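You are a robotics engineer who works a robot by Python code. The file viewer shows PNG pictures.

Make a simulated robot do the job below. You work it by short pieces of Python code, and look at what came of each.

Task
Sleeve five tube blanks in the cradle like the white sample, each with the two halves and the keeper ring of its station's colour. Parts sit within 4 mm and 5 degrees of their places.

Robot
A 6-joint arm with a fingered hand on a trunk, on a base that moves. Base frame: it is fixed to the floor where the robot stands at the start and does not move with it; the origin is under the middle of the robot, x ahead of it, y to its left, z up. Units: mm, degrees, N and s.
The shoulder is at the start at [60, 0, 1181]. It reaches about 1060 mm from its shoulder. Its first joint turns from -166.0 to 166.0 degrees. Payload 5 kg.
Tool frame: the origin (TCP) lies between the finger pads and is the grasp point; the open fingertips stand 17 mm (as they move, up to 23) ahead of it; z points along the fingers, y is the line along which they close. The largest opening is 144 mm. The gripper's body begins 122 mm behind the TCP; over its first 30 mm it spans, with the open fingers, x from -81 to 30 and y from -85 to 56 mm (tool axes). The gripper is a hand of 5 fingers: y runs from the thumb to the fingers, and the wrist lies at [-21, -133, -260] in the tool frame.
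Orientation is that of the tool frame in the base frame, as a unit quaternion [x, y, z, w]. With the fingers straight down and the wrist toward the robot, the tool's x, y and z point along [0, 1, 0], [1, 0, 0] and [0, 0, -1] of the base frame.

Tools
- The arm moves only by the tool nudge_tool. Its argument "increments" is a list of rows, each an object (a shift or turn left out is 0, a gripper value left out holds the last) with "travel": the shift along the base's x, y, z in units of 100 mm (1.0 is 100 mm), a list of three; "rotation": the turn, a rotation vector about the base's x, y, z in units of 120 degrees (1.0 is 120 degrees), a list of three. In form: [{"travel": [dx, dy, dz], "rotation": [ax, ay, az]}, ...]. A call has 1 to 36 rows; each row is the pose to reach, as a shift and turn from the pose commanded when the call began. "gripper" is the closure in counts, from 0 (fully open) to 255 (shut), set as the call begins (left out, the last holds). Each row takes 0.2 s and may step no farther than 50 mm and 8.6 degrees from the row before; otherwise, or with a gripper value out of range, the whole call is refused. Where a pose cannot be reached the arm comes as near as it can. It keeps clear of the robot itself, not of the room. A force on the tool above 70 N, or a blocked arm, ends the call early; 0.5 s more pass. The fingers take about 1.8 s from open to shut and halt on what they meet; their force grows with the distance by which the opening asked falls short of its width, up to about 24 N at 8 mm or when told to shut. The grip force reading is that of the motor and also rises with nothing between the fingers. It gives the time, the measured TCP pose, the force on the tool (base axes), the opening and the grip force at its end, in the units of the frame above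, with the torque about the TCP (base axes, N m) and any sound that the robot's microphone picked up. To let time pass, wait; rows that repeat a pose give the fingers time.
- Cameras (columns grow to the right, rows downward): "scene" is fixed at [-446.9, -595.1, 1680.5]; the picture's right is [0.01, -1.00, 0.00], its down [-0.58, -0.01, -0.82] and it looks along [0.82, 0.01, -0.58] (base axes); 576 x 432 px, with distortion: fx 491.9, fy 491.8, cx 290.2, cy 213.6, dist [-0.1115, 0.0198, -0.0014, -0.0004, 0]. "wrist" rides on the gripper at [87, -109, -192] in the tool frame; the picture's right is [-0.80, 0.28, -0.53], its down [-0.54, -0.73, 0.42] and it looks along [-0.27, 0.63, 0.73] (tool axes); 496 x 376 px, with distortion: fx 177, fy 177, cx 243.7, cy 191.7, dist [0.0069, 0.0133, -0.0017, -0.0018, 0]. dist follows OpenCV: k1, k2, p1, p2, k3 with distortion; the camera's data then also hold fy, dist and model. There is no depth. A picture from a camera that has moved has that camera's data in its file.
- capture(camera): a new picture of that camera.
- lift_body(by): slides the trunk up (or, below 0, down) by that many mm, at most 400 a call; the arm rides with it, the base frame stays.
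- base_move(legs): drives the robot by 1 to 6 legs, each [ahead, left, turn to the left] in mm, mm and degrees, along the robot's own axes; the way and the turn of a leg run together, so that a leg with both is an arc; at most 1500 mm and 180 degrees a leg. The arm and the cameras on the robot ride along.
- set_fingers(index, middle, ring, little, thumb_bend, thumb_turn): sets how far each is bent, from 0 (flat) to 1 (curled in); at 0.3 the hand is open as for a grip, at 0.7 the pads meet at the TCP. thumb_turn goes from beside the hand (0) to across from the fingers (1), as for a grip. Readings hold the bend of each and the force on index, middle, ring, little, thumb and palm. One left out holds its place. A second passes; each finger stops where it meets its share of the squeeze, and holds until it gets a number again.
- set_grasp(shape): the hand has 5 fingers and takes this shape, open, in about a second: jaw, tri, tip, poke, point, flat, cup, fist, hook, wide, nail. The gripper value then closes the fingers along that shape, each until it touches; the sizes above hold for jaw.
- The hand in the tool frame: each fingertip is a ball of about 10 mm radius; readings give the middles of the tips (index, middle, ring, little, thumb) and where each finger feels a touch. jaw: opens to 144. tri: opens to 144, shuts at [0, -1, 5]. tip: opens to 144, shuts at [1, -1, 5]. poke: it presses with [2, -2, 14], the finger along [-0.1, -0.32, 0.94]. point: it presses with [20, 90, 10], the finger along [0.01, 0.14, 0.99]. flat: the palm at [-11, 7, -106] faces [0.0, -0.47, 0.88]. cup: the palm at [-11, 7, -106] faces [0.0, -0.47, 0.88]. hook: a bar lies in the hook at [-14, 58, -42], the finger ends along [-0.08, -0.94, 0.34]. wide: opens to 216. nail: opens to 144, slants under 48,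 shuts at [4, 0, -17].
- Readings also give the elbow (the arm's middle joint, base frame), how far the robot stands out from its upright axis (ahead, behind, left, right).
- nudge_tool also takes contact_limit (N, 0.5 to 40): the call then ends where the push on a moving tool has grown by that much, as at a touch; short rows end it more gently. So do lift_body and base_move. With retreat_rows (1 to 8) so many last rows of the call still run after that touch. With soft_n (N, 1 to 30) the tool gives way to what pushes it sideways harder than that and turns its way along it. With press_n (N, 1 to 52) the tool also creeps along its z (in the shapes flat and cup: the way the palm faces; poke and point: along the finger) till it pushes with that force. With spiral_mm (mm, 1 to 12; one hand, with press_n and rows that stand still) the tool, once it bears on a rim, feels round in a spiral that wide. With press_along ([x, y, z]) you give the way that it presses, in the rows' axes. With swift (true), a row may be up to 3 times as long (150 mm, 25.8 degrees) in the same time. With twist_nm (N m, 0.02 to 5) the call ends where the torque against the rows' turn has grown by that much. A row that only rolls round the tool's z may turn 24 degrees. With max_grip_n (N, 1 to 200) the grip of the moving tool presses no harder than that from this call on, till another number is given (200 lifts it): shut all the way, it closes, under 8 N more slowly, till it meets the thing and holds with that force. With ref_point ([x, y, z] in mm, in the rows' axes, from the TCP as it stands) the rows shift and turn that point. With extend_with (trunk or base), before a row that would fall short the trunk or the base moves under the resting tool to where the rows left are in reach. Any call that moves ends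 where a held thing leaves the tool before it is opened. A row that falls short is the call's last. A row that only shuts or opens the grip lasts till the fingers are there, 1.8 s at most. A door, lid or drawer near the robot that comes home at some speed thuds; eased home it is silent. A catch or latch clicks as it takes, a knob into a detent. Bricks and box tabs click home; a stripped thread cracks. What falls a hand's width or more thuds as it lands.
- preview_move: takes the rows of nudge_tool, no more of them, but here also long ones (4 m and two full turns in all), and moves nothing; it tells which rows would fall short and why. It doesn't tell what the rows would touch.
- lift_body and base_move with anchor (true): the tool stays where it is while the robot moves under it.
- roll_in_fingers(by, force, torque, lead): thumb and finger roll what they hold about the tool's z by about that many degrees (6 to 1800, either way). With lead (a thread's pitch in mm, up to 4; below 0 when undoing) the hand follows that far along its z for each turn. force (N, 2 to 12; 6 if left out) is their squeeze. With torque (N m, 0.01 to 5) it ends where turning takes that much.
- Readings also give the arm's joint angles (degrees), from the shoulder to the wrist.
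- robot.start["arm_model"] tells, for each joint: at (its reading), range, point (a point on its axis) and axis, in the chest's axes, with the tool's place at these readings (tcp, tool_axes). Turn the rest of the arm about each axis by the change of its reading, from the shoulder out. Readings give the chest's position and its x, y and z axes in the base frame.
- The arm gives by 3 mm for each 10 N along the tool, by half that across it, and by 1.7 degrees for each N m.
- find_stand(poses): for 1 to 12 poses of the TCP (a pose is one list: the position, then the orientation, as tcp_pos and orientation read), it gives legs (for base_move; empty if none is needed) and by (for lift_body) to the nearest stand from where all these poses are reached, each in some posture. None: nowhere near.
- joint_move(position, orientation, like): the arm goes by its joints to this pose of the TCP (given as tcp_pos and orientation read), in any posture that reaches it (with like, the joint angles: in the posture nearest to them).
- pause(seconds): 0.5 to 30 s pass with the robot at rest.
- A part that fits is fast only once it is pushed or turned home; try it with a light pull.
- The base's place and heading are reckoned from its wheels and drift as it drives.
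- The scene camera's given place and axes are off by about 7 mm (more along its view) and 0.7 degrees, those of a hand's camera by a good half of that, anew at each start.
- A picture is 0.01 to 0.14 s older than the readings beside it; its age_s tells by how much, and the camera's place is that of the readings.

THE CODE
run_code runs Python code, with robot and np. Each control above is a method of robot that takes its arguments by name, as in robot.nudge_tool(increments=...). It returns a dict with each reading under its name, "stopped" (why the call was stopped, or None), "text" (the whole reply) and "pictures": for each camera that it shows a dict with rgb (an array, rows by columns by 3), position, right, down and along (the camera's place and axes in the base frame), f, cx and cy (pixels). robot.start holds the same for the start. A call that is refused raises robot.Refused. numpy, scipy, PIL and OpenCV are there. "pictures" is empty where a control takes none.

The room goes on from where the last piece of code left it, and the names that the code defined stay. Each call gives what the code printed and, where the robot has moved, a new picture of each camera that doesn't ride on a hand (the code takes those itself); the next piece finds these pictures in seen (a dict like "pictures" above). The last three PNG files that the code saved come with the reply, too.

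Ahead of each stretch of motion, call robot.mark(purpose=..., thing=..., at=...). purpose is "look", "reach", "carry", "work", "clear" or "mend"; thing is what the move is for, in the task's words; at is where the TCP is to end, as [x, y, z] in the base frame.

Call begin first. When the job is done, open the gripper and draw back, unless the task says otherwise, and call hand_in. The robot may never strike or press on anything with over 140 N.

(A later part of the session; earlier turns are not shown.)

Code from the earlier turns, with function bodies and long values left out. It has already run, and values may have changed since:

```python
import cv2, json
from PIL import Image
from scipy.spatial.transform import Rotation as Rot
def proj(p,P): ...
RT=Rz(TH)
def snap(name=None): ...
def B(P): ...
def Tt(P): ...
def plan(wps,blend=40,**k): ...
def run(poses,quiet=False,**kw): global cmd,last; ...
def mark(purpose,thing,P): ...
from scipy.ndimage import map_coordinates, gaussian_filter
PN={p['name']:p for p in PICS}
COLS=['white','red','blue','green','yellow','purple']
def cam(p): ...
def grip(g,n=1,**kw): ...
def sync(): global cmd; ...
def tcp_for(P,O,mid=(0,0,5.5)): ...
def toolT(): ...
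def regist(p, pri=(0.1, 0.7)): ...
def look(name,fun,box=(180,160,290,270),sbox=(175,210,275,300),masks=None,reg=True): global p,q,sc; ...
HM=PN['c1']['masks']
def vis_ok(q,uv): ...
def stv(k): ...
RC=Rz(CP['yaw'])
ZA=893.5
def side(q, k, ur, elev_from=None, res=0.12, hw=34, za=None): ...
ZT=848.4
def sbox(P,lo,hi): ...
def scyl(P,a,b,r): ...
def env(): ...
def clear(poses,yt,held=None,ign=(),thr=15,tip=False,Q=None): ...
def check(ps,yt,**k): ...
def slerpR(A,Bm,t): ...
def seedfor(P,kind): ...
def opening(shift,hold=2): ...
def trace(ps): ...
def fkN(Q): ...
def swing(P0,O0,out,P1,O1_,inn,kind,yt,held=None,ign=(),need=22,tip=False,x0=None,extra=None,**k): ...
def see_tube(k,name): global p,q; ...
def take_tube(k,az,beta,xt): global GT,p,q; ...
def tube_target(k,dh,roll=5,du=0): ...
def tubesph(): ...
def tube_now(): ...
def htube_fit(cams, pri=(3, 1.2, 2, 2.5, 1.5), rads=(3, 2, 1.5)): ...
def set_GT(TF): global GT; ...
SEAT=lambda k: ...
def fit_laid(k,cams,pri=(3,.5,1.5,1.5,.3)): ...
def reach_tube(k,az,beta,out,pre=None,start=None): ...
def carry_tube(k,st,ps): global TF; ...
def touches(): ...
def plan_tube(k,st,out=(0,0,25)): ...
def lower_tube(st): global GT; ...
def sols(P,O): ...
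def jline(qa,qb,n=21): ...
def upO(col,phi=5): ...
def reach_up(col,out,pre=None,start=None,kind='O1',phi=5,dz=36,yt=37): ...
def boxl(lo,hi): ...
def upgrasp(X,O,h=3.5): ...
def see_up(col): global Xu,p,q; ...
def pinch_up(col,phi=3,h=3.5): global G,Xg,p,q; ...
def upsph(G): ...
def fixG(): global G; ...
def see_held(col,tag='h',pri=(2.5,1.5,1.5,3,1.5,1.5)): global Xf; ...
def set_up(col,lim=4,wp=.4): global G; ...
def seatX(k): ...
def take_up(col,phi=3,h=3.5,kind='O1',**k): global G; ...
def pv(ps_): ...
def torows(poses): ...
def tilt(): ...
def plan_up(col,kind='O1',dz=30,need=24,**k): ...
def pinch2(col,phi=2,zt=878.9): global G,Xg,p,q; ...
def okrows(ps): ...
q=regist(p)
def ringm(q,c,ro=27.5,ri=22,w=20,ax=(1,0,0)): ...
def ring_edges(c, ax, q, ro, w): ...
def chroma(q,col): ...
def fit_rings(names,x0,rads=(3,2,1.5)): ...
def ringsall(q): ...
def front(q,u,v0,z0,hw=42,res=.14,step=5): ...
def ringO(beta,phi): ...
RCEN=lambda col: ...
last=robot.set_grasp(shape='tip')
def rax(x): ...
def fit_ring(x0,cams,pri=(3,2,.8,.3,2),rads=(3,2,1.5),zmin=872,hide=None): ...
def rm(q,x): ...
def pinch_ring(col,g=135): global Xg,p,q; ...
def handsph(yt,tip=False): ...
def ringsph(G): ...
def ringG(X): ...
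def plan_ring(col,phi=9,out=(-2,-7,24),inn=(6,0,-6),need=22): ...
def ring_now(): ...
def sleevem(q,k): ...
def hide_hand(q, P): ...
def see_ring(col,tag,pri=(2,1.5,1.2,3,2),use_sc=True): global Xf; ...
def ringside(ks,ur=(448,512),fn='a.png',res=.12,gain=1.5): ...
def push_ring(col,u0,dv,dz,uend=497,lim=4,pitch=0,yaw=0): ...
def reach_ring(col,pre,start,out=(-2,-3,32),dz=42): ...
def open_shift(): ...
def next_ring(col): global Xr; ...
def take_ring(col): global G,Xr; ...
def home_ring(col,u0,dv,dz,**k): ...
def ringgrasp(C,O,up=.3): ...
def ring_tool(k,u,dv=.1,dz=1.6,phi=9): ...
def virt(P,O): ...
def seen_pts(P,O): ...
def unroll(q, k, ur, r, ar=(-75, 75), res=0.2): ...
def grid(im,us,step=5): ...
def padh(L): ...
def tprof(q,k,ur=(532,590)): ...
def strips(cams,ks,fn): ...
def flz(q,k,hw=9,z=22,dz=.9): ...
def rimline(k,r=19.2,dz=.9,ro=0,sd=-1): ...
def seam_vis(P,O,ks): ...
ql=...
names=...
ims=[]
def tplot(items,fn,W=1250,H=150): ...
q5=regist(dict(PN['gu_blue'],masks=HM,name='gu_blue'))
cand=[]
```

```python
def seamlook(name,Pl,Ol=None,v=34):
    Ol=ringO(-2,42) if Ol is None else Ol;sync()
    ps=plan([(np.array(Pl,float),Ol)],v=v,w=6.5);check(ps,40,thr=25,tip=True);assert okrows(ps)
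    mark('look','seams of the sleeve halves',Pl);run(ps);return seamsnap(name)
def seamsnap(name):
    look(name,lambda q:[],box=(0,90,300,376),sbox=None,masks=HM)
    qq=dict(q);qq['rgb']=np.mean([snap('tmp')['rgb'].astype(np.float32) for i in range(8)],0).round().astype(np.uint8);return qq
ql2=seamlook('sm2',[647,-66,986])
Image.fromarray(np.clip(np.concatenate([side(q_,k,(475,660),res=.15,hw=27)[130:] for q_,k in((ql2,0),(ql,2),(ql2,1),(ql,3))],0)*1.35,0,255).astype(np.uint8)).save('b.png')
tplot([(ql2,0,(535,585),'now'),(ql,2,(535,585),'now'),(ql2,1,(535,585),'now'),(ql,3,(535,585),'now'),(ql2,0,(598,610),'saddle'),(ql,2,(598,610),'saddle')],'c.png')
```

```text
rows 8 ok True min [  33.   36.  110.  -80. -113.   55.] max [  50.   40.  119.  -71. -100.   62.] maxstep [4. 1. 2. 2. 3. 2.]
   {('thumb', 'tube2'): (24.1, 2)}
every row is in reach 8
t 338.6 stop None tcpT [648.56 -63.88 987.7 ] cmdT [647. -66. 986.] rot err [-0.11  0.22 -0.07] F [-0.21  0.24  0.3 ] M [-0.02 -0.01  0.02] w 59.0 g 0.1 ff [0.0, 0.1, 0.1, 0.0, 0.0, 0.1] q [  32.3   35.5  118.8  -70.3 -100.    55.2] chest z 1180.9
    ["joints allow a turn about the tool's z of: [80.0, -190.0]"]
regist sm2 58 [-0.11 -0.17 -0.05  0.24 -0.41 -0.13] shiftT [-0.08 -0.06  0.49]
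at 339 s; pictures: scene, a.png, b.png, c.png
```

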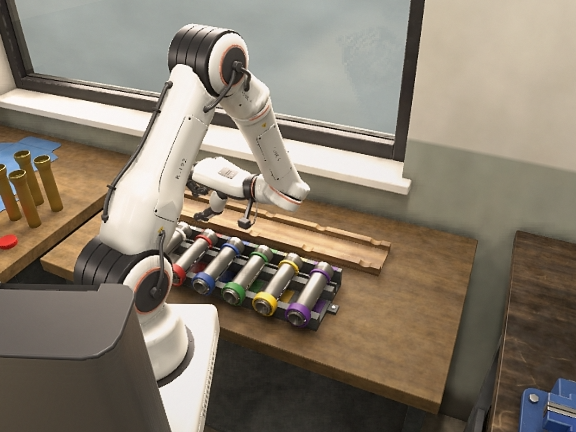

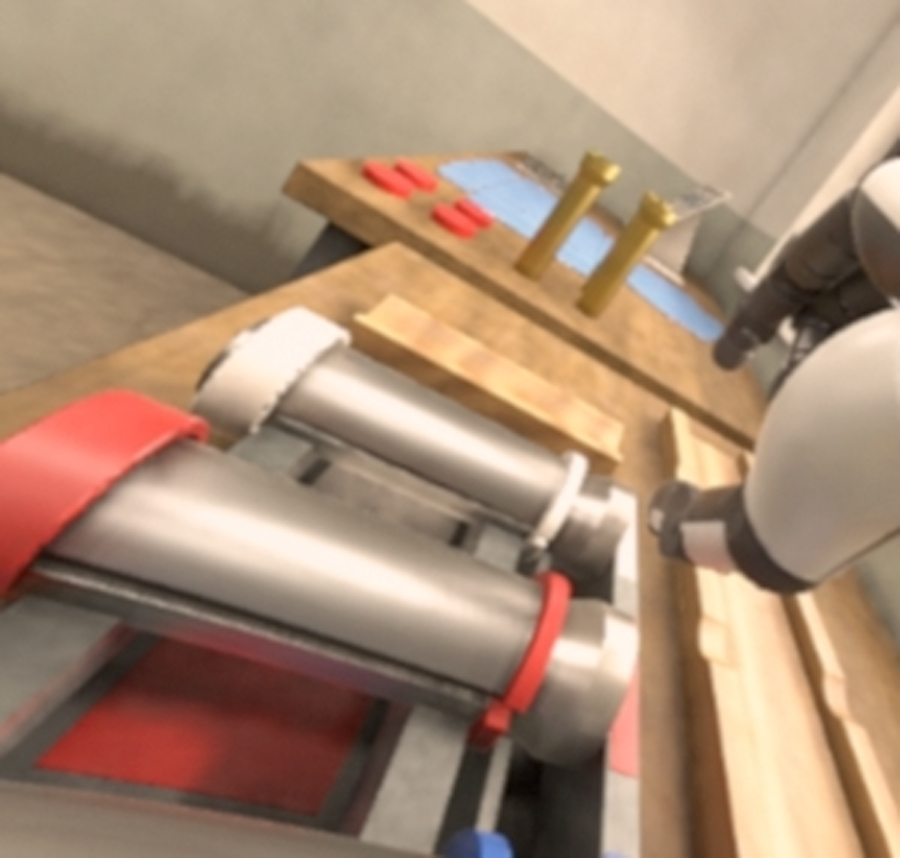

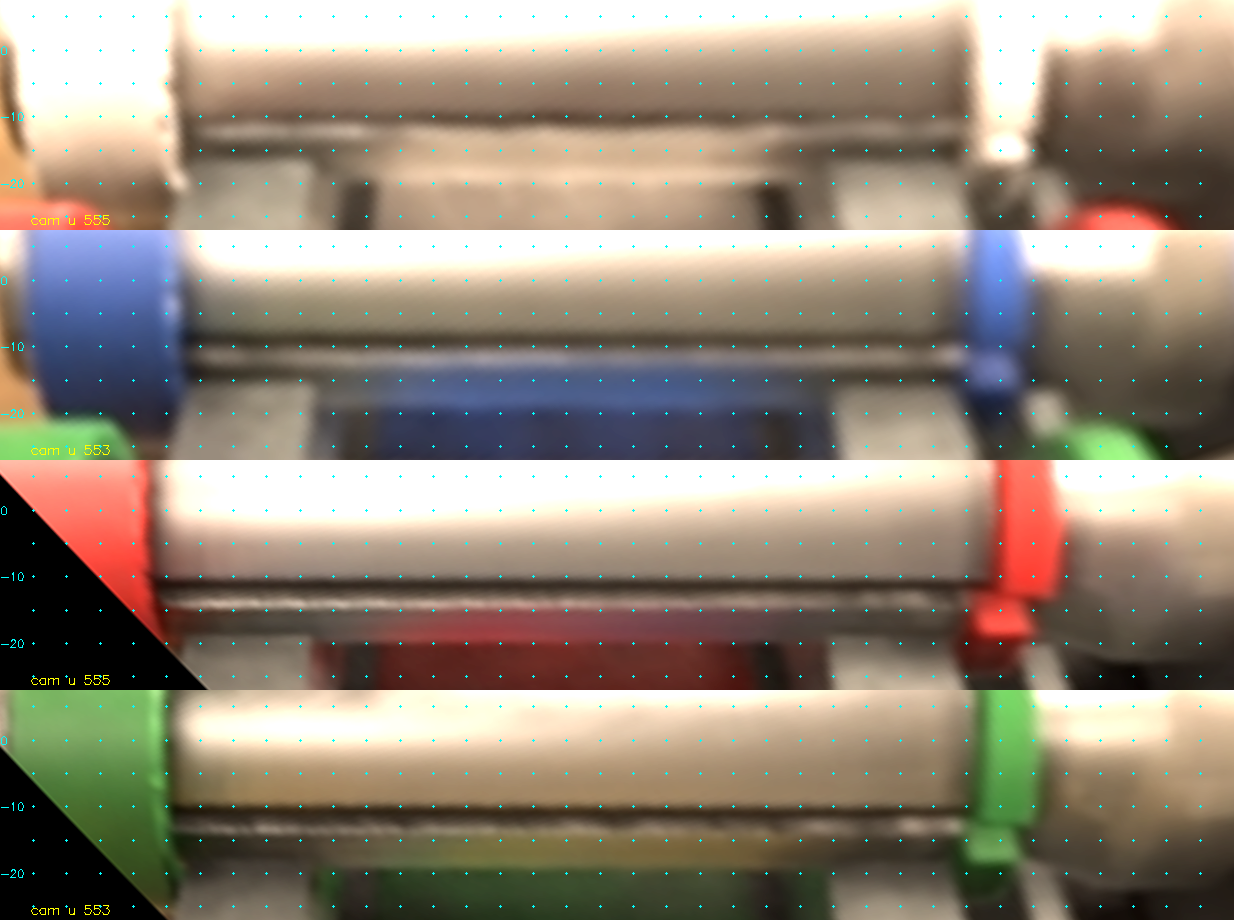

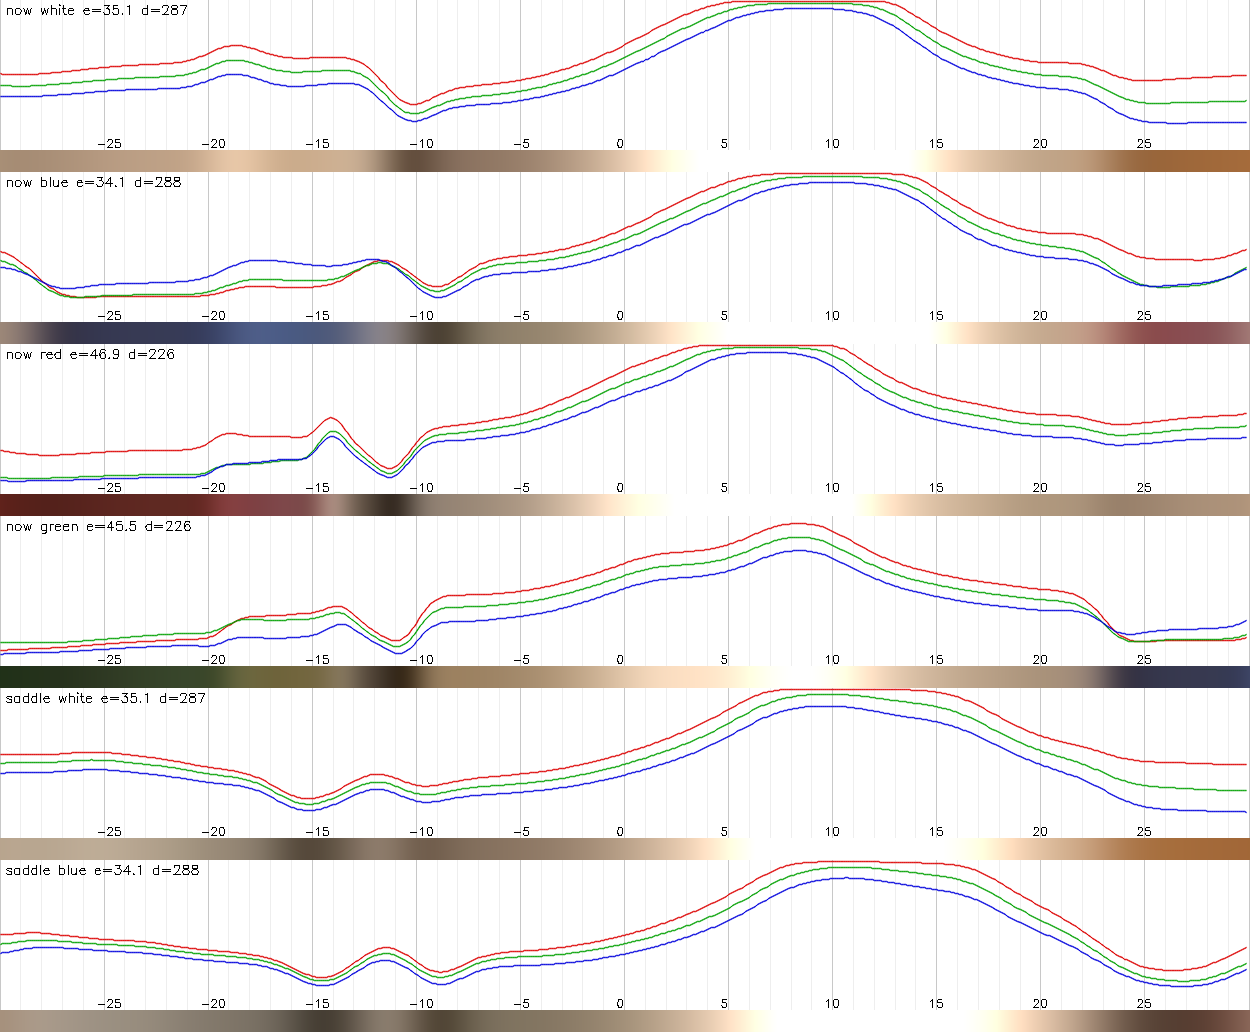

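```python
from scipy.signal import find_peaks
def seam_meas(q_,k,urs=((535,585),(508,521),(598,610)),o=None):
    ts,pr,tt,e,sil=tprof(q_,k,urs[0]);c=Tt(q_['position'])-[0,stv(k),ZA];d=np.hypot(c[1],c[2])
    g=np.linalg.norm(np.gradient(gaussian_filter(pr,(2,0)),axis=0),axis=1)
    def pk(y,lo,hi): m=(ts>lo)&(ts<hi);return ts[m][np.argmax(y[m])]
    top=pk(g,21,25);bot=pk(g,-21.5,-18.3);o_=(top+bot)/2 if o is None else o
    def ang(t_):
        th=np.radians(np.arange(-80,20,.05));return e+np.degrees(np.interp(t_-o_,21*np.sin(th)*d/(d-21*np.cos(th)),th))
    out=[]
    for ur in urs:
        ts,pr,_,_,_=tprof(q_,k,ur);y=gaussian_filter(pr[:,1],1.5);t0=o_-21*np.sin(np.radians(e))*1.07
        dip=pk(-y,t0-.8,t0+7);dy=np.gradient(y);ue=pk(dy,dip,dip+2.5);rim=pk(y,dip-3.6,dip-1);le=pk(-dy,rim-2.5,rim)
        out.append([round(float(ang(x)),1) for x in(ue,dip,rim,le)])
    print('%-6s e%.1f top %.1f bot %.1f o %.2f  [upper edge,dip,rim,lower edge]'%(COLS[k],e,top,bot,o_),out)
for q_,k in((ql2,0),(ql,2),(ql2,1),(ql,3)): seam_meas(q_,k)
seam_meas(ql,1,o=2.0)
for n in('gu_red','u_red','g_green','a_green'): seam_meas(cam(PN[n]),0)
Image.fromarray(np.concatenate([padh([grid(*unroll(q_,k,(472,517),26.5,(-70,50),.14)),grid(*unroll(q_,k,(603,635),26,(-70,52),.14)),grid(*unroll(q_,k,(630,665),23.2,(-70,62),.14))]) for q_,k in((ql2,0),(ql2,1),(ql,2),(ql,3))],0)).save('a.png')
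```

```text
white  e35.1 top 23.1 bot -20.0 o 1.55  [upper edge,dip,rim,lower edge] [[6.5, 3.8, -7.9, -17.9], [7.4, 4.4, -2.6, -3.0], [8.6, 5.6, -2.0, -2.3]]
blue   e34.1 top 23.4 bot -19.2 o 2.10  [upper edge,dip,rim,lower edge] [[7.9, 4.4, -4.2, -4.6], [7.9, 4.4, -3.5, -12.3], [8.2, 4.7, -3.5, -3.9]]
red    e46.9 top 22.5 bot -19.8 o 1.35  [upper edge,dip,rim,lower edge] [[16.2, 13.1, 3.9, -4.7], [16.2, 13.4, 3.9, -3.8], [15.9, 13.1, 4.7, -5.1]]
green  e45.5 top 23.0 bot -19.2 o 1.90  [upper edge,dip,rim,lower edge] [[14.3, 11.2, 1.2, -6.3], [14.6, 11.6, 2.7, -5.4], [14.0, 10.9, 3.5, 3.1]]
red    e26.9 top 24.3 bot -21.5 o 2.00  [upper edge,dip,rim,lower edge] [[17.3, 11.8, 3.5, 3.2], [17.3, 12.0, 3.5, 3.2], [16.8, 11.5, 2.6, 2.4]]
white  e40.5 top 22.1 bot -18.7 o 1.70  [upper edge,dip,rim,lower edge] [[11.3, 8.0, -4.0, -13.9], [0.1, -2.9, -18.7, -19.3], [-2.5, -2.9, -18.7, -19.3]]
white  e45.8 top 22.7 bot -20.1 o 1.30  [upper edge,dip,rim,lower edge] [[16.4, 8.9, -4.3, -4.7], [-3.9, -4.3, -25.9, -27.0], [16.1, 8.5, -0.6, -1.0]]
white  e31.0 top 24.5 bot -19.0 o 2.75  [upper edge,dip,rim,lower edge] [[7.6, 4.1, -6.5, -15.2], [8.2, 4.7, -0.1, -0.4], [8.7, 4.4, -1.0, -1.3]]
white  e35.3 top 24.7 bot -19.3 o 2.70  [upper edge,dip,rim,lower edge] [[7.0, 3.0, -8.9, -19.2], [10.2, 4.3, -1.8, -2.2], [9.9, 3.0, -3.2, -3.5]]
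at 339 s; pictures: a.png
```

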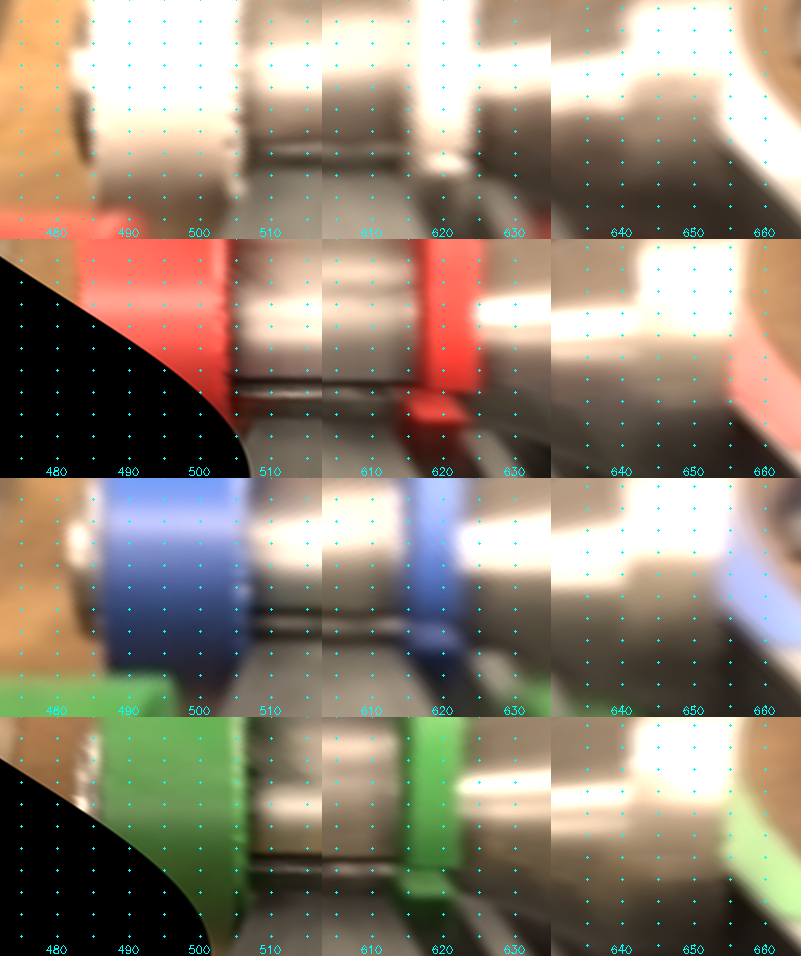

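```python
print(toolT())
print(last['text'])
Image.fromarray(cv2.resize(ql2['rgb'],None,fx=2.4,fy=2.4,interpolation=cv2.INTER_CUBIC)).save('a.png')
s=robot.capture(camera='scene')['pictures']['scene']
Image.fromarray(cv2.resize(s['rgb'],None,fx=2,fy=2,interpolation=cv2.INTER_CUBIC)).save('b.png')
```

```text
(array([648.56, -63.88, 987.7 ]), array([[-1.  ,  0.01,  0.03],
       [ 0.03,  0.74,  0.67],
       [-0.02,  0.67, -0.74]]))
time_s: 338.6
tcp_pos: [570.4, -315.2, 987.7]
orientation: [0.197, 0.913, 0.347, 0.087]
force: [-0.1, 0.3, 0.3]
torque: [-0.02, 0.0, 0.02]
width: 59.0
gripper_force: 0.1
shape: tip
bend: [0.54, 0.93, 0.95, 0.96, 0.54, 1.0]
finger forces: [0.0, 0.1, 0.1, 0.0, 0.0, 0.1]
fingertips: [[-0.1, 40.0, 5.9], [-12.1, -4.3, -67.3], [-35.5, -9.0, -79.0], [-52.2, -12.6, -87.8], [-0.6, -40.7, 4.5]]
joint angles: [32.3, 35.5, 0.0, 118.8, -70.3, -100.0, 55.2]
elbow: [291.3, -455.2, 1447.0]
joints allow a turn about the tool's z of: [80.0, -190.0]
trunk travel left (down, up): [-590.0, 0.0]
robot x, y, heading: [24.9, -330.3, -0.2]
stands out: [604.0, 319.0, 319.0, 319.0]
chest position: [30.0, -331.1, 1180.9]
chest axes: [[1.0, 0.0022, -0.0009], [-0.0022, 1.0, 0.0002], [0.0009, -0.0002, 1.0]]
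at 339 s; pictures: a.png, b.png
```

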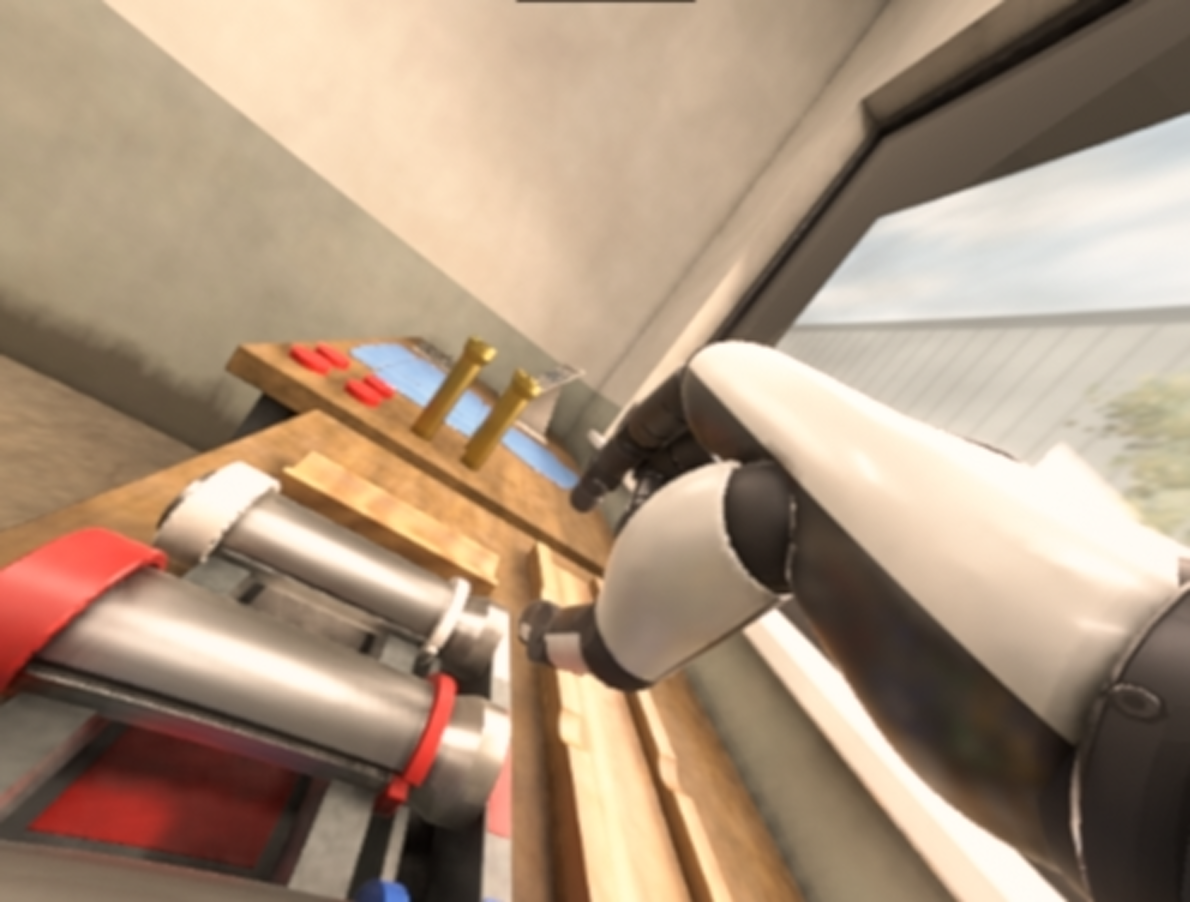

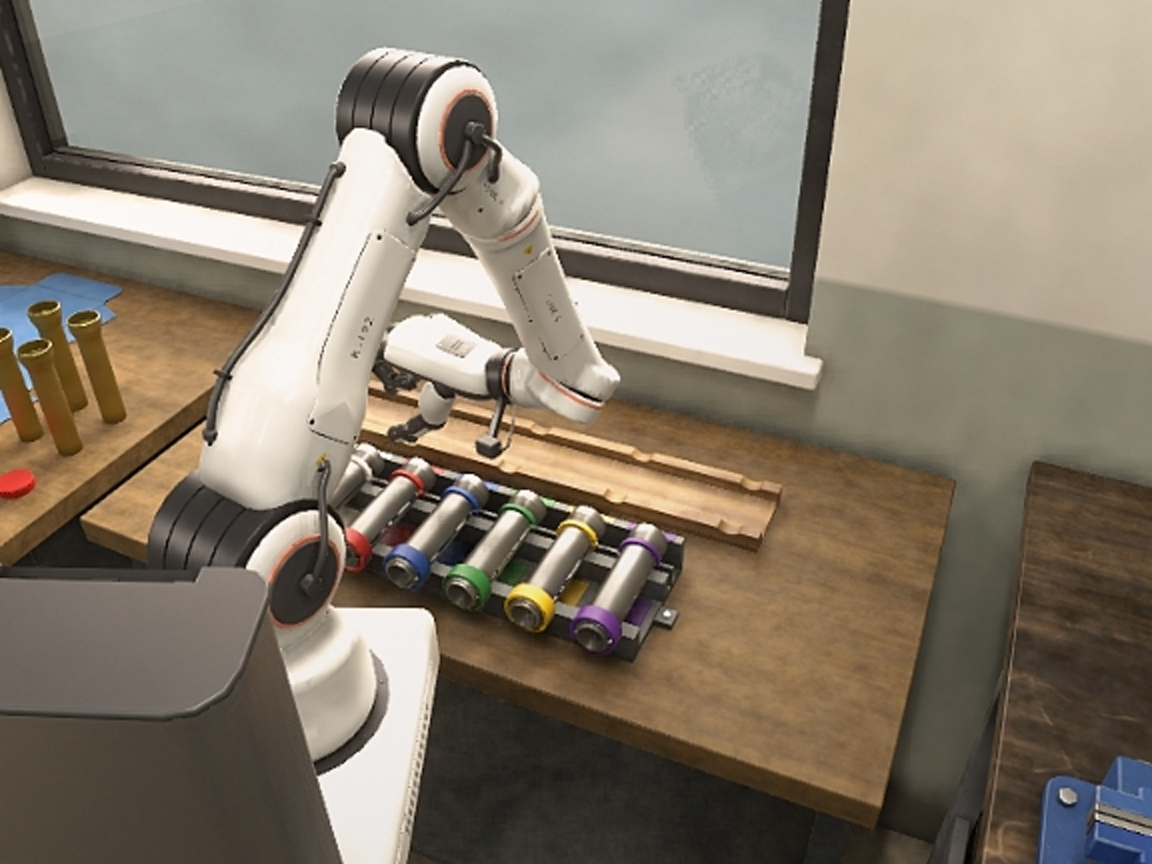

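```python
ZP=896.5
_env=env
def env():
    E=_env()
    for k in range(6):
        v=stv(k)
        E['sleeve%d'%k]=lambda P,v=v:np.minimum(scyl(P,[480,v,ZP],[623,v,ZP],21),scyl(P,[616,v,ZP],[623,v,ZP],26.5))
    E['floor']=lambda P:sbox(P,[505,-479,ZT],[669,2,861.5])
    return E
MID=(0,-.8,4.8)
def pinchpose(k,phi,beta=0,u=558,dv=0,dz=0):
    O=ringO(beta,phi);return tcp_for([u,stv(k)+dv,ZP+dz],O,MID),O
for phi in(8,11,14,18,20):
    for yt in (31,33,35):
        P_,O_=pinchpose(1,phi)
        print(phi,yt,clear([(B(P_),RT@O_)],yt,thr=10,tip=True,ign=('sleeve1',)))
```

```text
8 31 {('index', 'tube1'): (4.7, 0), ('index', 'sleeve0'): (9.6, 0), ('thumb', 'tube1'): (2.8, 0)}
8 33 {('index', 'tube1'): (6.7, 0), ('index', 'sleeve0'): (8.4, 0), ('thumb', 'tube1'): (4.8, 0), ('thumb', 'sleeve2'): (8.7, 0)}
8 35 {('index', 'tube1'): (8.7, 0), ('index', 'sleeve0'): (7.3, 0), ('thumb', 'tube1'): (6.8, 0), ('thumb', 'sleeve2'): (7.0, 0)}
11 31 {('index', 'tube1'): (4.9, 0), ('thumb', 'tube1'): (2.6, 0), ('thumb', 'sleeve2'): (8.6, 0)}
11 33 {('index', 'tube1'): (6.9, 0), ('thumb', 'tube1'): (4.6, 0), ('thumb', 'sleeve2'): (6.9, 0)}
11 35 {('index', 'tube1'): (8.9, 0), ('index', 'sleeve0'): (9.8, 0), ('thumb', 'tube1'): (6.6, 0), ('thumb', 'sleeve2'): (5.3, 0)}
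14 31 {('index', 'tube1'): (5.0, 0), ('thumb', 'tube1'): (2.5, 0), ('thumb', 'sleeve2'): (6.6, 0)}
14 33 {('index', 'tube1'): (7.0, 0), ('thumb', 'tube1'): (4.5, 0), ('thumb', 'sleeve2'): (4.8, 0), ('thumb', 'tube2'): (9.8, 0)}
14 35 {('index', 'tube1'): (9.0, 0), ('thumb', 'tube1'): (6.5, 0), ('thumb', 'sleeve2'): (3.2, 0), ('thumb', 'tube2'): (8.3, 0)}
18 31 {('index', 'tube1'): (5.2, 0), ('thumb', 'tube1'): (2.3, 0), ('thumb', 'sleeve2'): (4.1, 0), ('thumb', 'tube2'): (9.0, 0)}
18 33 {('index', 'tube1'): (7.2, 0), ('thumb', 'tube1'): (4.3, 0), ('thumb', 'sleeve2'): (2.3, 0), ('thumb', 'tube2'): (7.2, 0)}
18 35 {('index', 'tube1'): (9.2, 0), ('thumb', 'tube1'): (6.3, 0), ('thumb', 'sleeve2'): (0.7, 0), ('thumb', 'tube2'): (5.6, 0)}
20 31 {('index', 'tube1'): (5.3, 0), ('thumb', 'tube1'): (2.2, 0), ('thumb', 'sleeve2'): (2.6, 0), ('thumb', 'tube2'): (7.8, 0)}
20 33 {('index', 'tube1'): (7.3, 0), ('thumb', 'tube1'): (4.2, 0), ('thumb', 'sleeve2'): (1.0, 0), ('thumb', 'tube2'): (5.9, 0)}
20 35 {('index', 'tube1'): (9.3, 0), ('thumb', 'floor'): (9.5, 0), ('thumb', 'tube1'): (6.2, 0), ('thumb', 'sleeve2'): (-0.5, 0), ('thumb', 'tube2'): (4.3, 0)}
at 339 s; pictures: none, as the robot has not moved
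```

```python
sync()
Pp,Op=pinchpose(1,9.5,dz=-.3)
Pa=Pp-np.array([0,0,-1.])*38+np.array([0,-2,0])
ps=plan([(Pa+[8,4,22],slerpR(Op,ringO(-2,42),.12) if True else Op,30),(Pa,Op)],v=34,w=6.5)
check(ps,35,thr=14,tip=True);print(okrows(ps),Pp,Pa)
ps2=[(B(Pa+(Pp-Pa)*t),RT@Op) for t in np.linspace(0,1,12)]
print(clear(ps2,35,thr=10,tip=True))
```

```text
rows 8 ok True min [  28.   15.  120. -100.  -98.   53.] max [ 33.  34. 135. -73. -65.  55.] maxstep [1. 5. 3. 6. 7. 1.]
   {}
every row is in reach 8
True [ 558.   -118.43  901.07] [ 558.   -120.43  939.07]
{('thumb', 'sleeve1'): (3.1, 9), ('index', 'sleeve1'): (4.8, 11), ('thumb', 'tube1'): (6.5, 10), ('thumb', 'sleeve2'): (6.1, 11), ('index', 'tube1'): (8.7, 11), ('index', 'sleeve0'): (8.4, 11)}
at 339 s; pictures: scene
```

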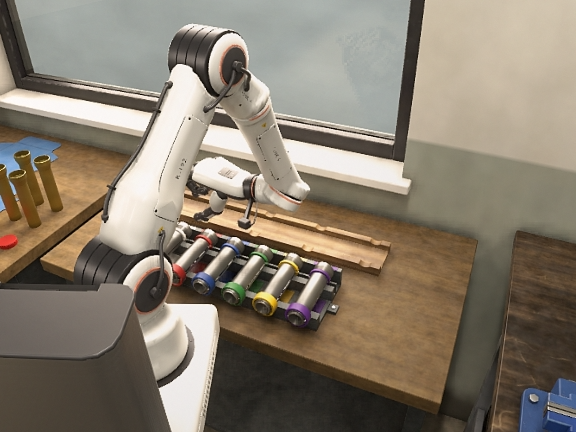

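```python
mark('mend','red sleeve halves: roll them level like the sample',Pp)
run(ps,gripper=167)
print(last['fingertips'])
def sleevelines(k,z=None):
    z=z or ZA;out=[]
    for u in(505,558,616):
        th=np.radians(np.arange(-30,211,6));out.append(np.c_[np.full(th.size,u),stv(k)-21*np.cos(th),z+21*np.sin(th)]@RT.T)
    return out
qm=seamsnap('m1')
Image.fromarray(cv2.resize(qm['rgb'],None,fx=2.4,fy=2.4,interpolation=cv2.INTER_CUBIC)).save('a.png')
print(Tt(qm['position']))
```

```text
t 341.1 stop None tcpT [ 557.76 -122.03  938.9 ] cmdT [ 558.   -120.43  939.07] rot err [ 0.04 -0.25  0.02] F [-0.33 -0.25 -0.9 ] M [-0.04  0.05 -0.02] w 51.0 g 0.0 ff [0.1, 0.0, 0.0, 0.0, 0.0, 0.0] q [  27.9   14.9  135.7 -100.3  -64.4   53.7] chest z 1180.9
    ["joints allow a turn about the tool's z of: [20.0, -140.0]"]
[[1.0, 34.4, 4.6], [-12.1, -4.3, -67.3], [-34.2, -10.4, -78.4], [-51.2, -11.7, -88.2], [-0.3, -36.7, 4.6]]
regist m1 78 [ 0.08 -0.07 -0.09 -0.54 -0.66 -1.26] shiftT [-1.14 -0.59  0.81]
[ 470.42 -261.4  1112.89]
at 341 s; pictures: scene, a.png
```

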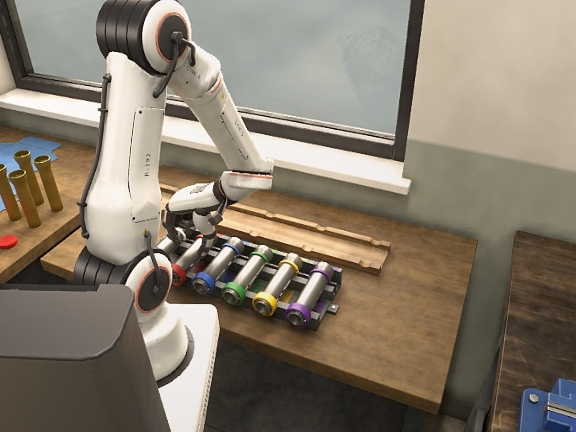

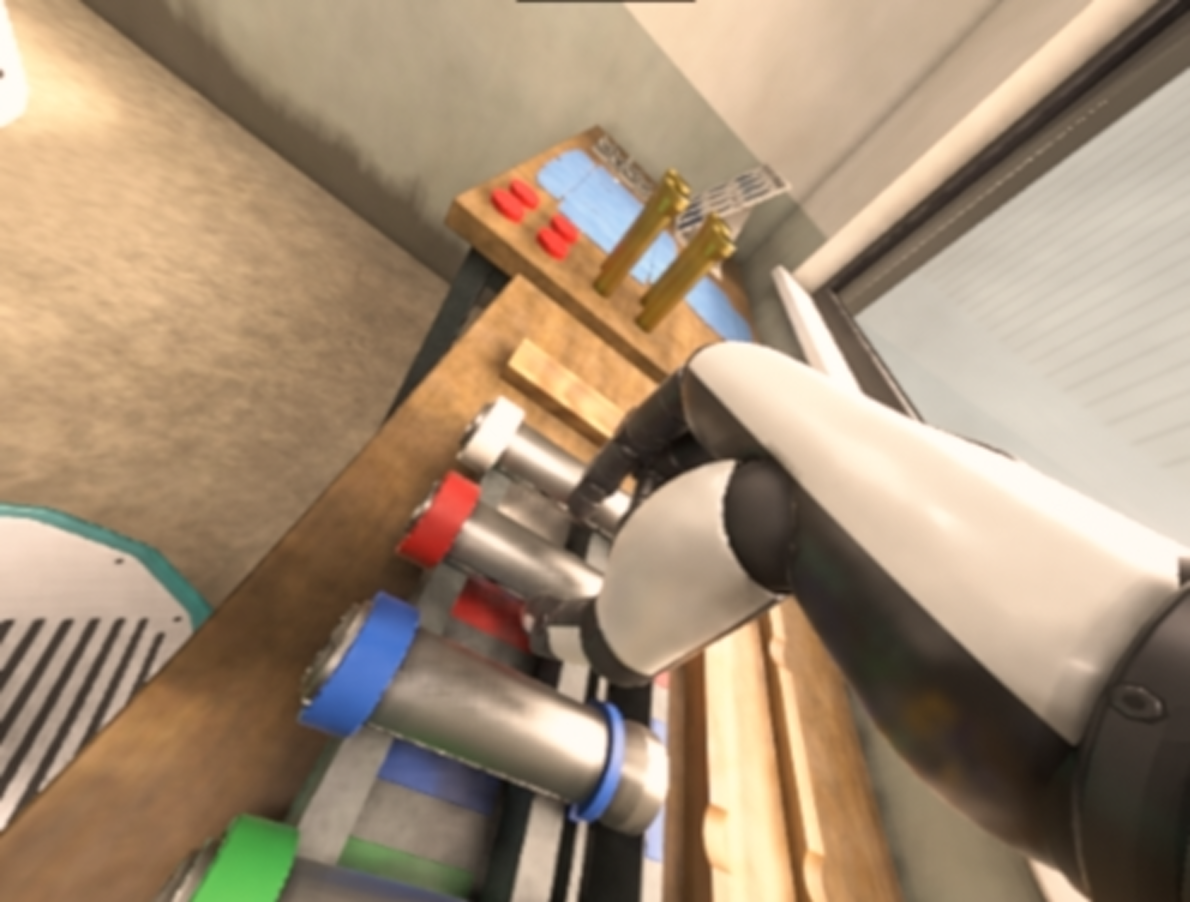

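```python
ps=plan([(Pp,Op)],v=5,w=6,v0=5,v1=4)
print(len(ps))
run(ps,contact_limit=3)
print(last['fingertips'],touches())
qm2=seamsnap('m2')
Image.fromarray(cv2.resize(qm2['rgb'][150:330,140:320],None,fx=6,fy=6,interpolation=cv2.INTER_CUBIC)).save('a.png')
```

```text
8
t 343.2 stop None tcpT [ 557.97 -121.51  901.6 ] cmdT [ 558.   -118.43  901.07] rot err [-0.16 -0.41  0.01] F [0.13 1.47 2.8 ] M [-0.14 -0.01  0.02] w 50.5 g 0.0 ff [0.0, 0.1, 0.0, 0.0, 2.6, 0.0] q [ 27.6  20.9 135.4 -97.4 -61.1  46.5] chest z 1180.9
    ['touch: [-, -, -, -, [-0.3, -57.6, -16.8]]', "joints allow a turn about the tool's z of: [30.0, -140.0]"]
[[1.0, 34.4, 4.6], [-12.1, -4.3, -67.3], [-34.2, -10.4, -78.4], [-51.2, -11.7, -88.2], [0.1, -35.4, 3.9]] [None, None, None, None, [-0.3, -57.6, -16.8]]
regist m2 58 [ 0.02 -0.05 -0.02 -0.23  0.33 -0.29] shiftT [-0.08 -0.46 -0.13]
at 343 s; pictures: scene, a.png
```

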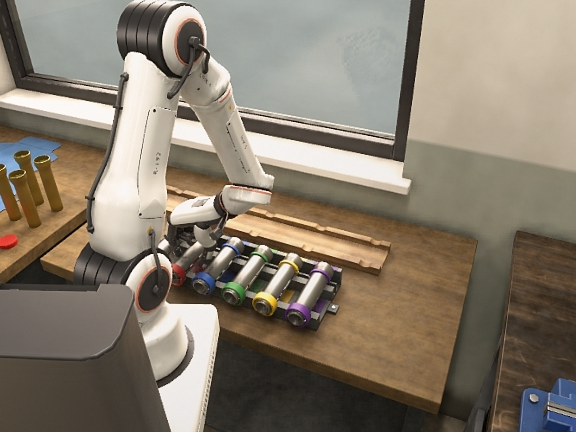

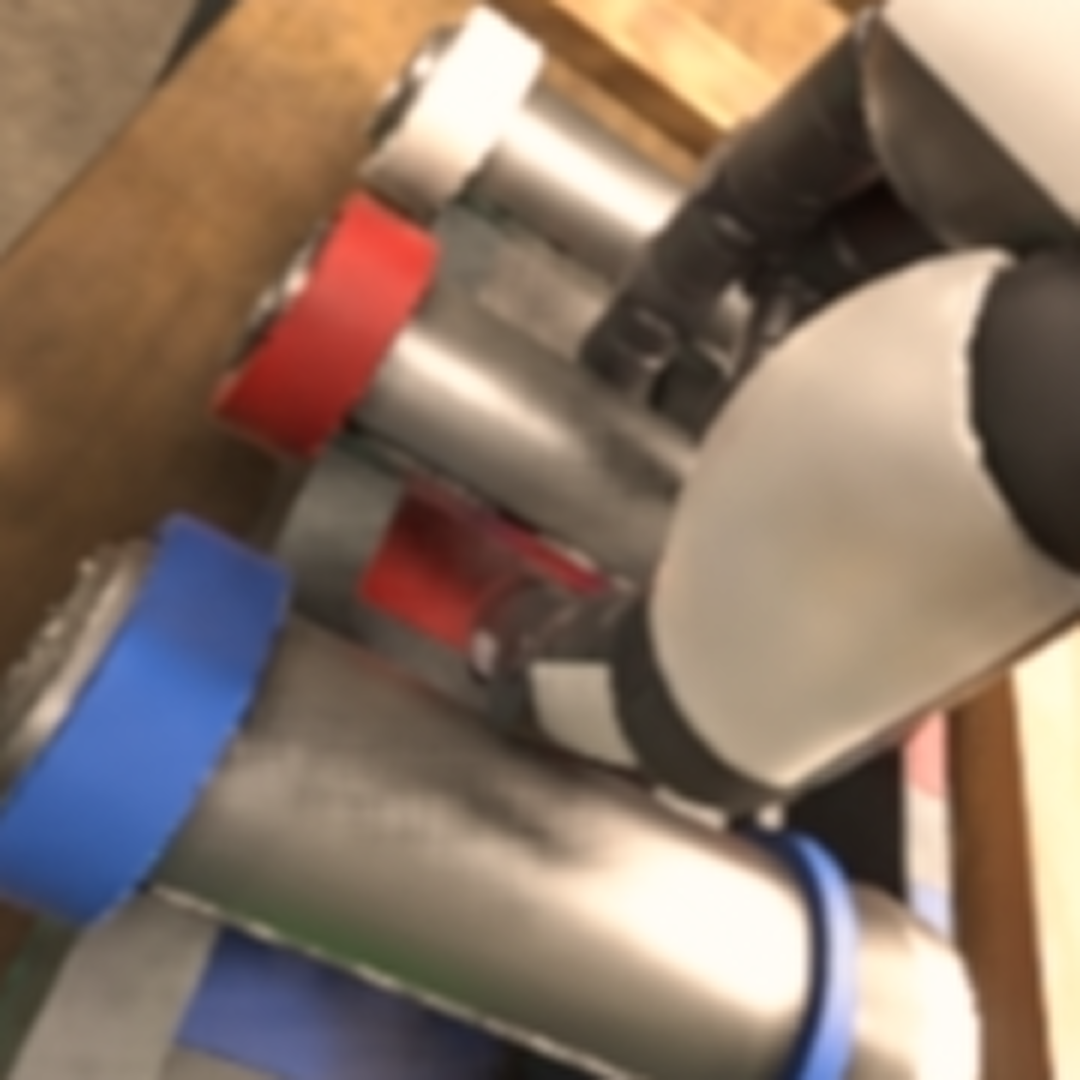

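```python
sync()
Pp,Op=pinchpose(1,6.5,dz=-.3)
ps=plan([(Pp+[0,.3,0],Op)],v=10,w=2,v0=5,v1=4)
print(len(ps));run(ps)
print(last['fingertips'],touches())
```

```text
3
t 344.1 stop None tcpT [ 558.15 -116.64  901.1 ] cmdT [ 558.   -117.88  901.06] rot err [ 0.36  0.26 -0.15] F [0.91 0.17 0.1 ] M [-0.01 -0.    0.04] w 51.2 g 0.0 ff [0.0, 0.0, 0.0, 0.1, 0.0, 0.1] q [ 25.3  20.1 135.1 -99.4 -58.3  49.2] chest z 1180.8
    ["joints allow a turn about the tool's z of: [30.0, -140.0]"]
[[1.0, 34.4, 4.6], [-12.1, -4.3, -67.3], [-34.2, -10.4, -78.4], [-51.2, -11.7, -88.2], [0.2, -36.5, 3.9]] [None, None, None, None, None]
at 344 s; pictures: scene
```

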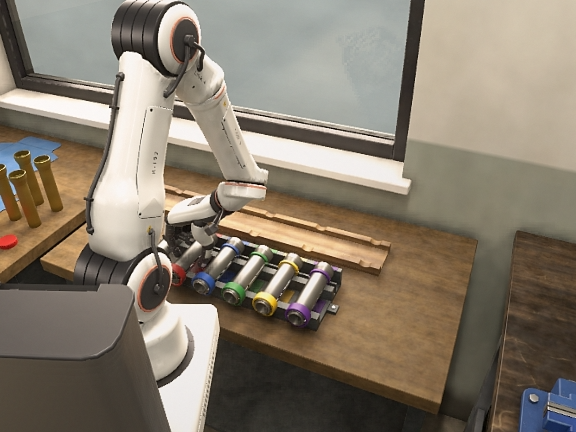

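```python
grip(255,max_grip_n=6)
print(last['fingertips'],touches())
P_,R_=toolT()
for t in touches():
    if t is not None:
        w=P_+R_@np.array(t)-[0,stv(1),ZP];print(w,np.hypot(w[1],w[2]),np.degrees(np.arctan2(w[2],abs(w[1]))))
qm3=seamsnap('m3')
Image.fromarray(cv2.resize(qm3['rgb'][150:330,140:320],None,fx=6,fy=6,interpolation=cv2.INTER_CUBIC)).save('a.png')
```

```text
t 347.7 stop None tcpT [ 558.06 -116.68  901.3 ] cmdT [ 558.   -117.88  901.06] rot err [ 0.47  0.28 -0.03] F [ 0.53 -0.21  0.5 ] M [-0.01 -0.02 -0.02] w 36.3 g 5.4 ff [5.8, 0.1, 0.1, 0.0, 5.8, 0.0] q [ 25.4  20.1 135.2 -99.4 -58.4  49.1] chest z 1180.9
    ['mean force: [-0.03, 0.04, 0.21]', 'touch: [[-0.3, 19.1, 5.1], -, -, -, [-0.3, -22.4, 4.9]]', "joints allow a turn about the tool's z of: [30.0, -140.0]"]
[[0.0, 27.1, 5.3], [-12.0, -4.9, -78.0], [-35.4, -9.0, -88.1], [-50.2, -10.1, -96.5], [-0.7, -31.1, 4.8]] [[-0.3, 19.1, 5.1], None, None, None, [-0.3, -22.4, 4.9]]
[558.4   21.33   2.05] 21.42977484254588 5.501327709173687
[558.27 -19.89  -2.78] 20.080092382945445 -7.968898097714704
regist m3 65 [ 0.03 -0.11 -0.03 -0.68 -0.94 -0.78] shiftT [-1.26 -0.05  0.6 ]
at 351 s; pictures: scene, a.png
```

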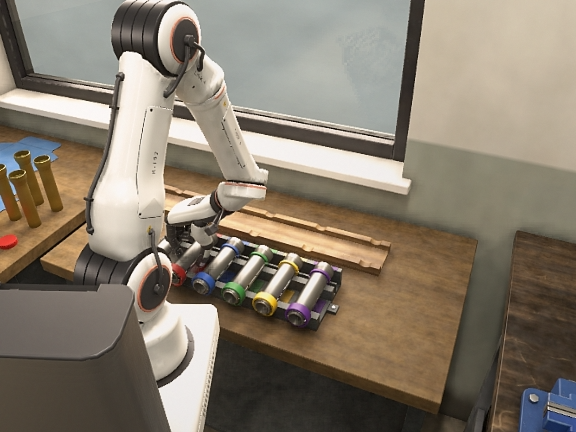

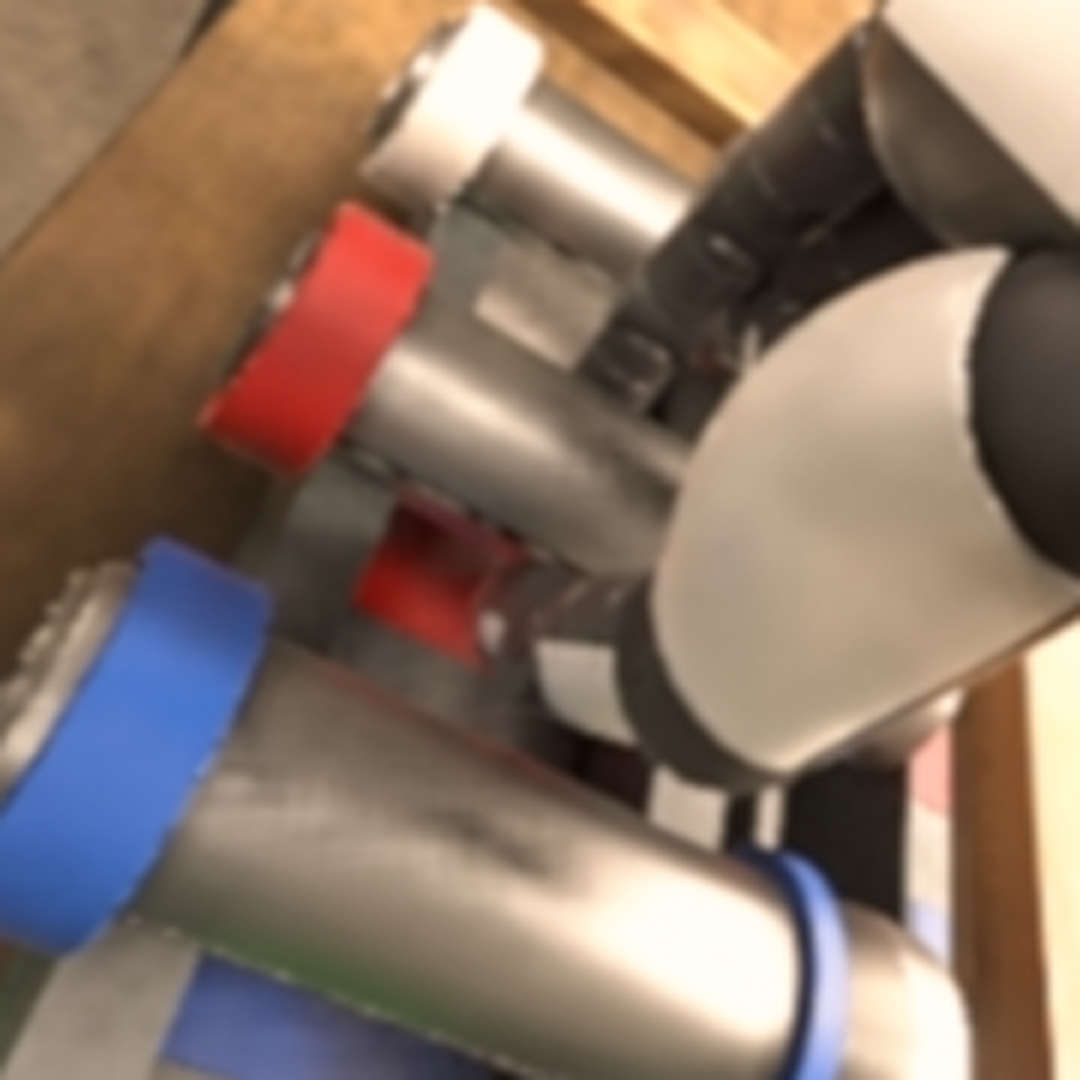

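```python
def rollposes(a,n=4):
    sync();P_,R_=toolT();t=touches();c=(np.array(t[0])+np.array(t[4]))/2;C=P_+R_@c;ax=RC@np.array([1.,0,0]);out=[]
    for i in range(1,n+1):
        Rr=Rot.from_rotvec(ax*np.radians(a*i/n)).as_matrix();out.append((B(C+Rr@(P_-C)),RT@Rr@R_))
    return out
def phi_of():
    P_,R_=toolT();return np.degrees(np.arctan2(R_[2,1],R_[1,1]))
f0=phi_of();ps=rollposes(7.6)
print(f0,np.degrees(np.arctan2((RT.T@ps[-1][1])[2,1],(RT.T@ps[-1][1])[1,1])))
run(ps,contact_limit=6)
print(phi_of()-f0,last['fingertips'],touches())
qm4=seamsnap('m4')
def crop(q_,b=(150,330,140,320),k=5): return cv2.resize(q_['rgb'][b[0]:b[1],b[2]:b[3]],None,fx=k,fy=k,interpolation=cv2.INTER_CUBIC)
Image.fromarray(np.concatenate([side(qm3,1,(470,560)),side(qm4,1,(470,560))],1)).save('a.png')
tplot([(qm3,1,(508,540),'before'),(qm4,1,(508,540),'after'),(qm4,0,(508,540),'sample')],'b.png')
```

```text
6.971111390063843 14.57114754617311
t 355.2 stop stopped in row 4: the held thing left the tool; the commanded pose is now the measured one tcpT [ 557.64 -116.97  901.6 ] cmdT [ 557.64 -116.97  901.6 ] rot err [0. 0. 0.] F [-0.04  0.09 -0.9 ] M [ 0.04 -0.02 -0.01] w 36.7 g 6.1 ff [5.0, 0.0, 0.1, 0.0, 5.7, 0.0] q [ 29.   22.9 134.7 -95.  -64.4  45.1] chest z 1180.8
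    ['touch: [[0.1, 20.0, 6.1], -, -, -, [-0.1, -22.3, 2.8]]', "joints allow a turn about the tool's z of: [30.0, -140.0]", 'stopped in row 4: the held thing left the tool; the commanded pose is now the measured one']
5.484321801847239 [[-0.4, 27.7, 6.2], [-11.9, -3.2, -84.2], [-36.3, -6.7, -92.1], [-52.1, -8.4, -99.3], [-0.7, -31.1, 4.8]] [[0.1, 20.0, 6.1], None, None, None, [-0.1, -22.3, 2.8]]
regist m4 50 [ 0.02  0.01  0.03 -0.86 -0.27 -0.51] shiftT [-0.97 -0.35 -0.06]
at 359 s; pictures: scene, a.png, b.png
```

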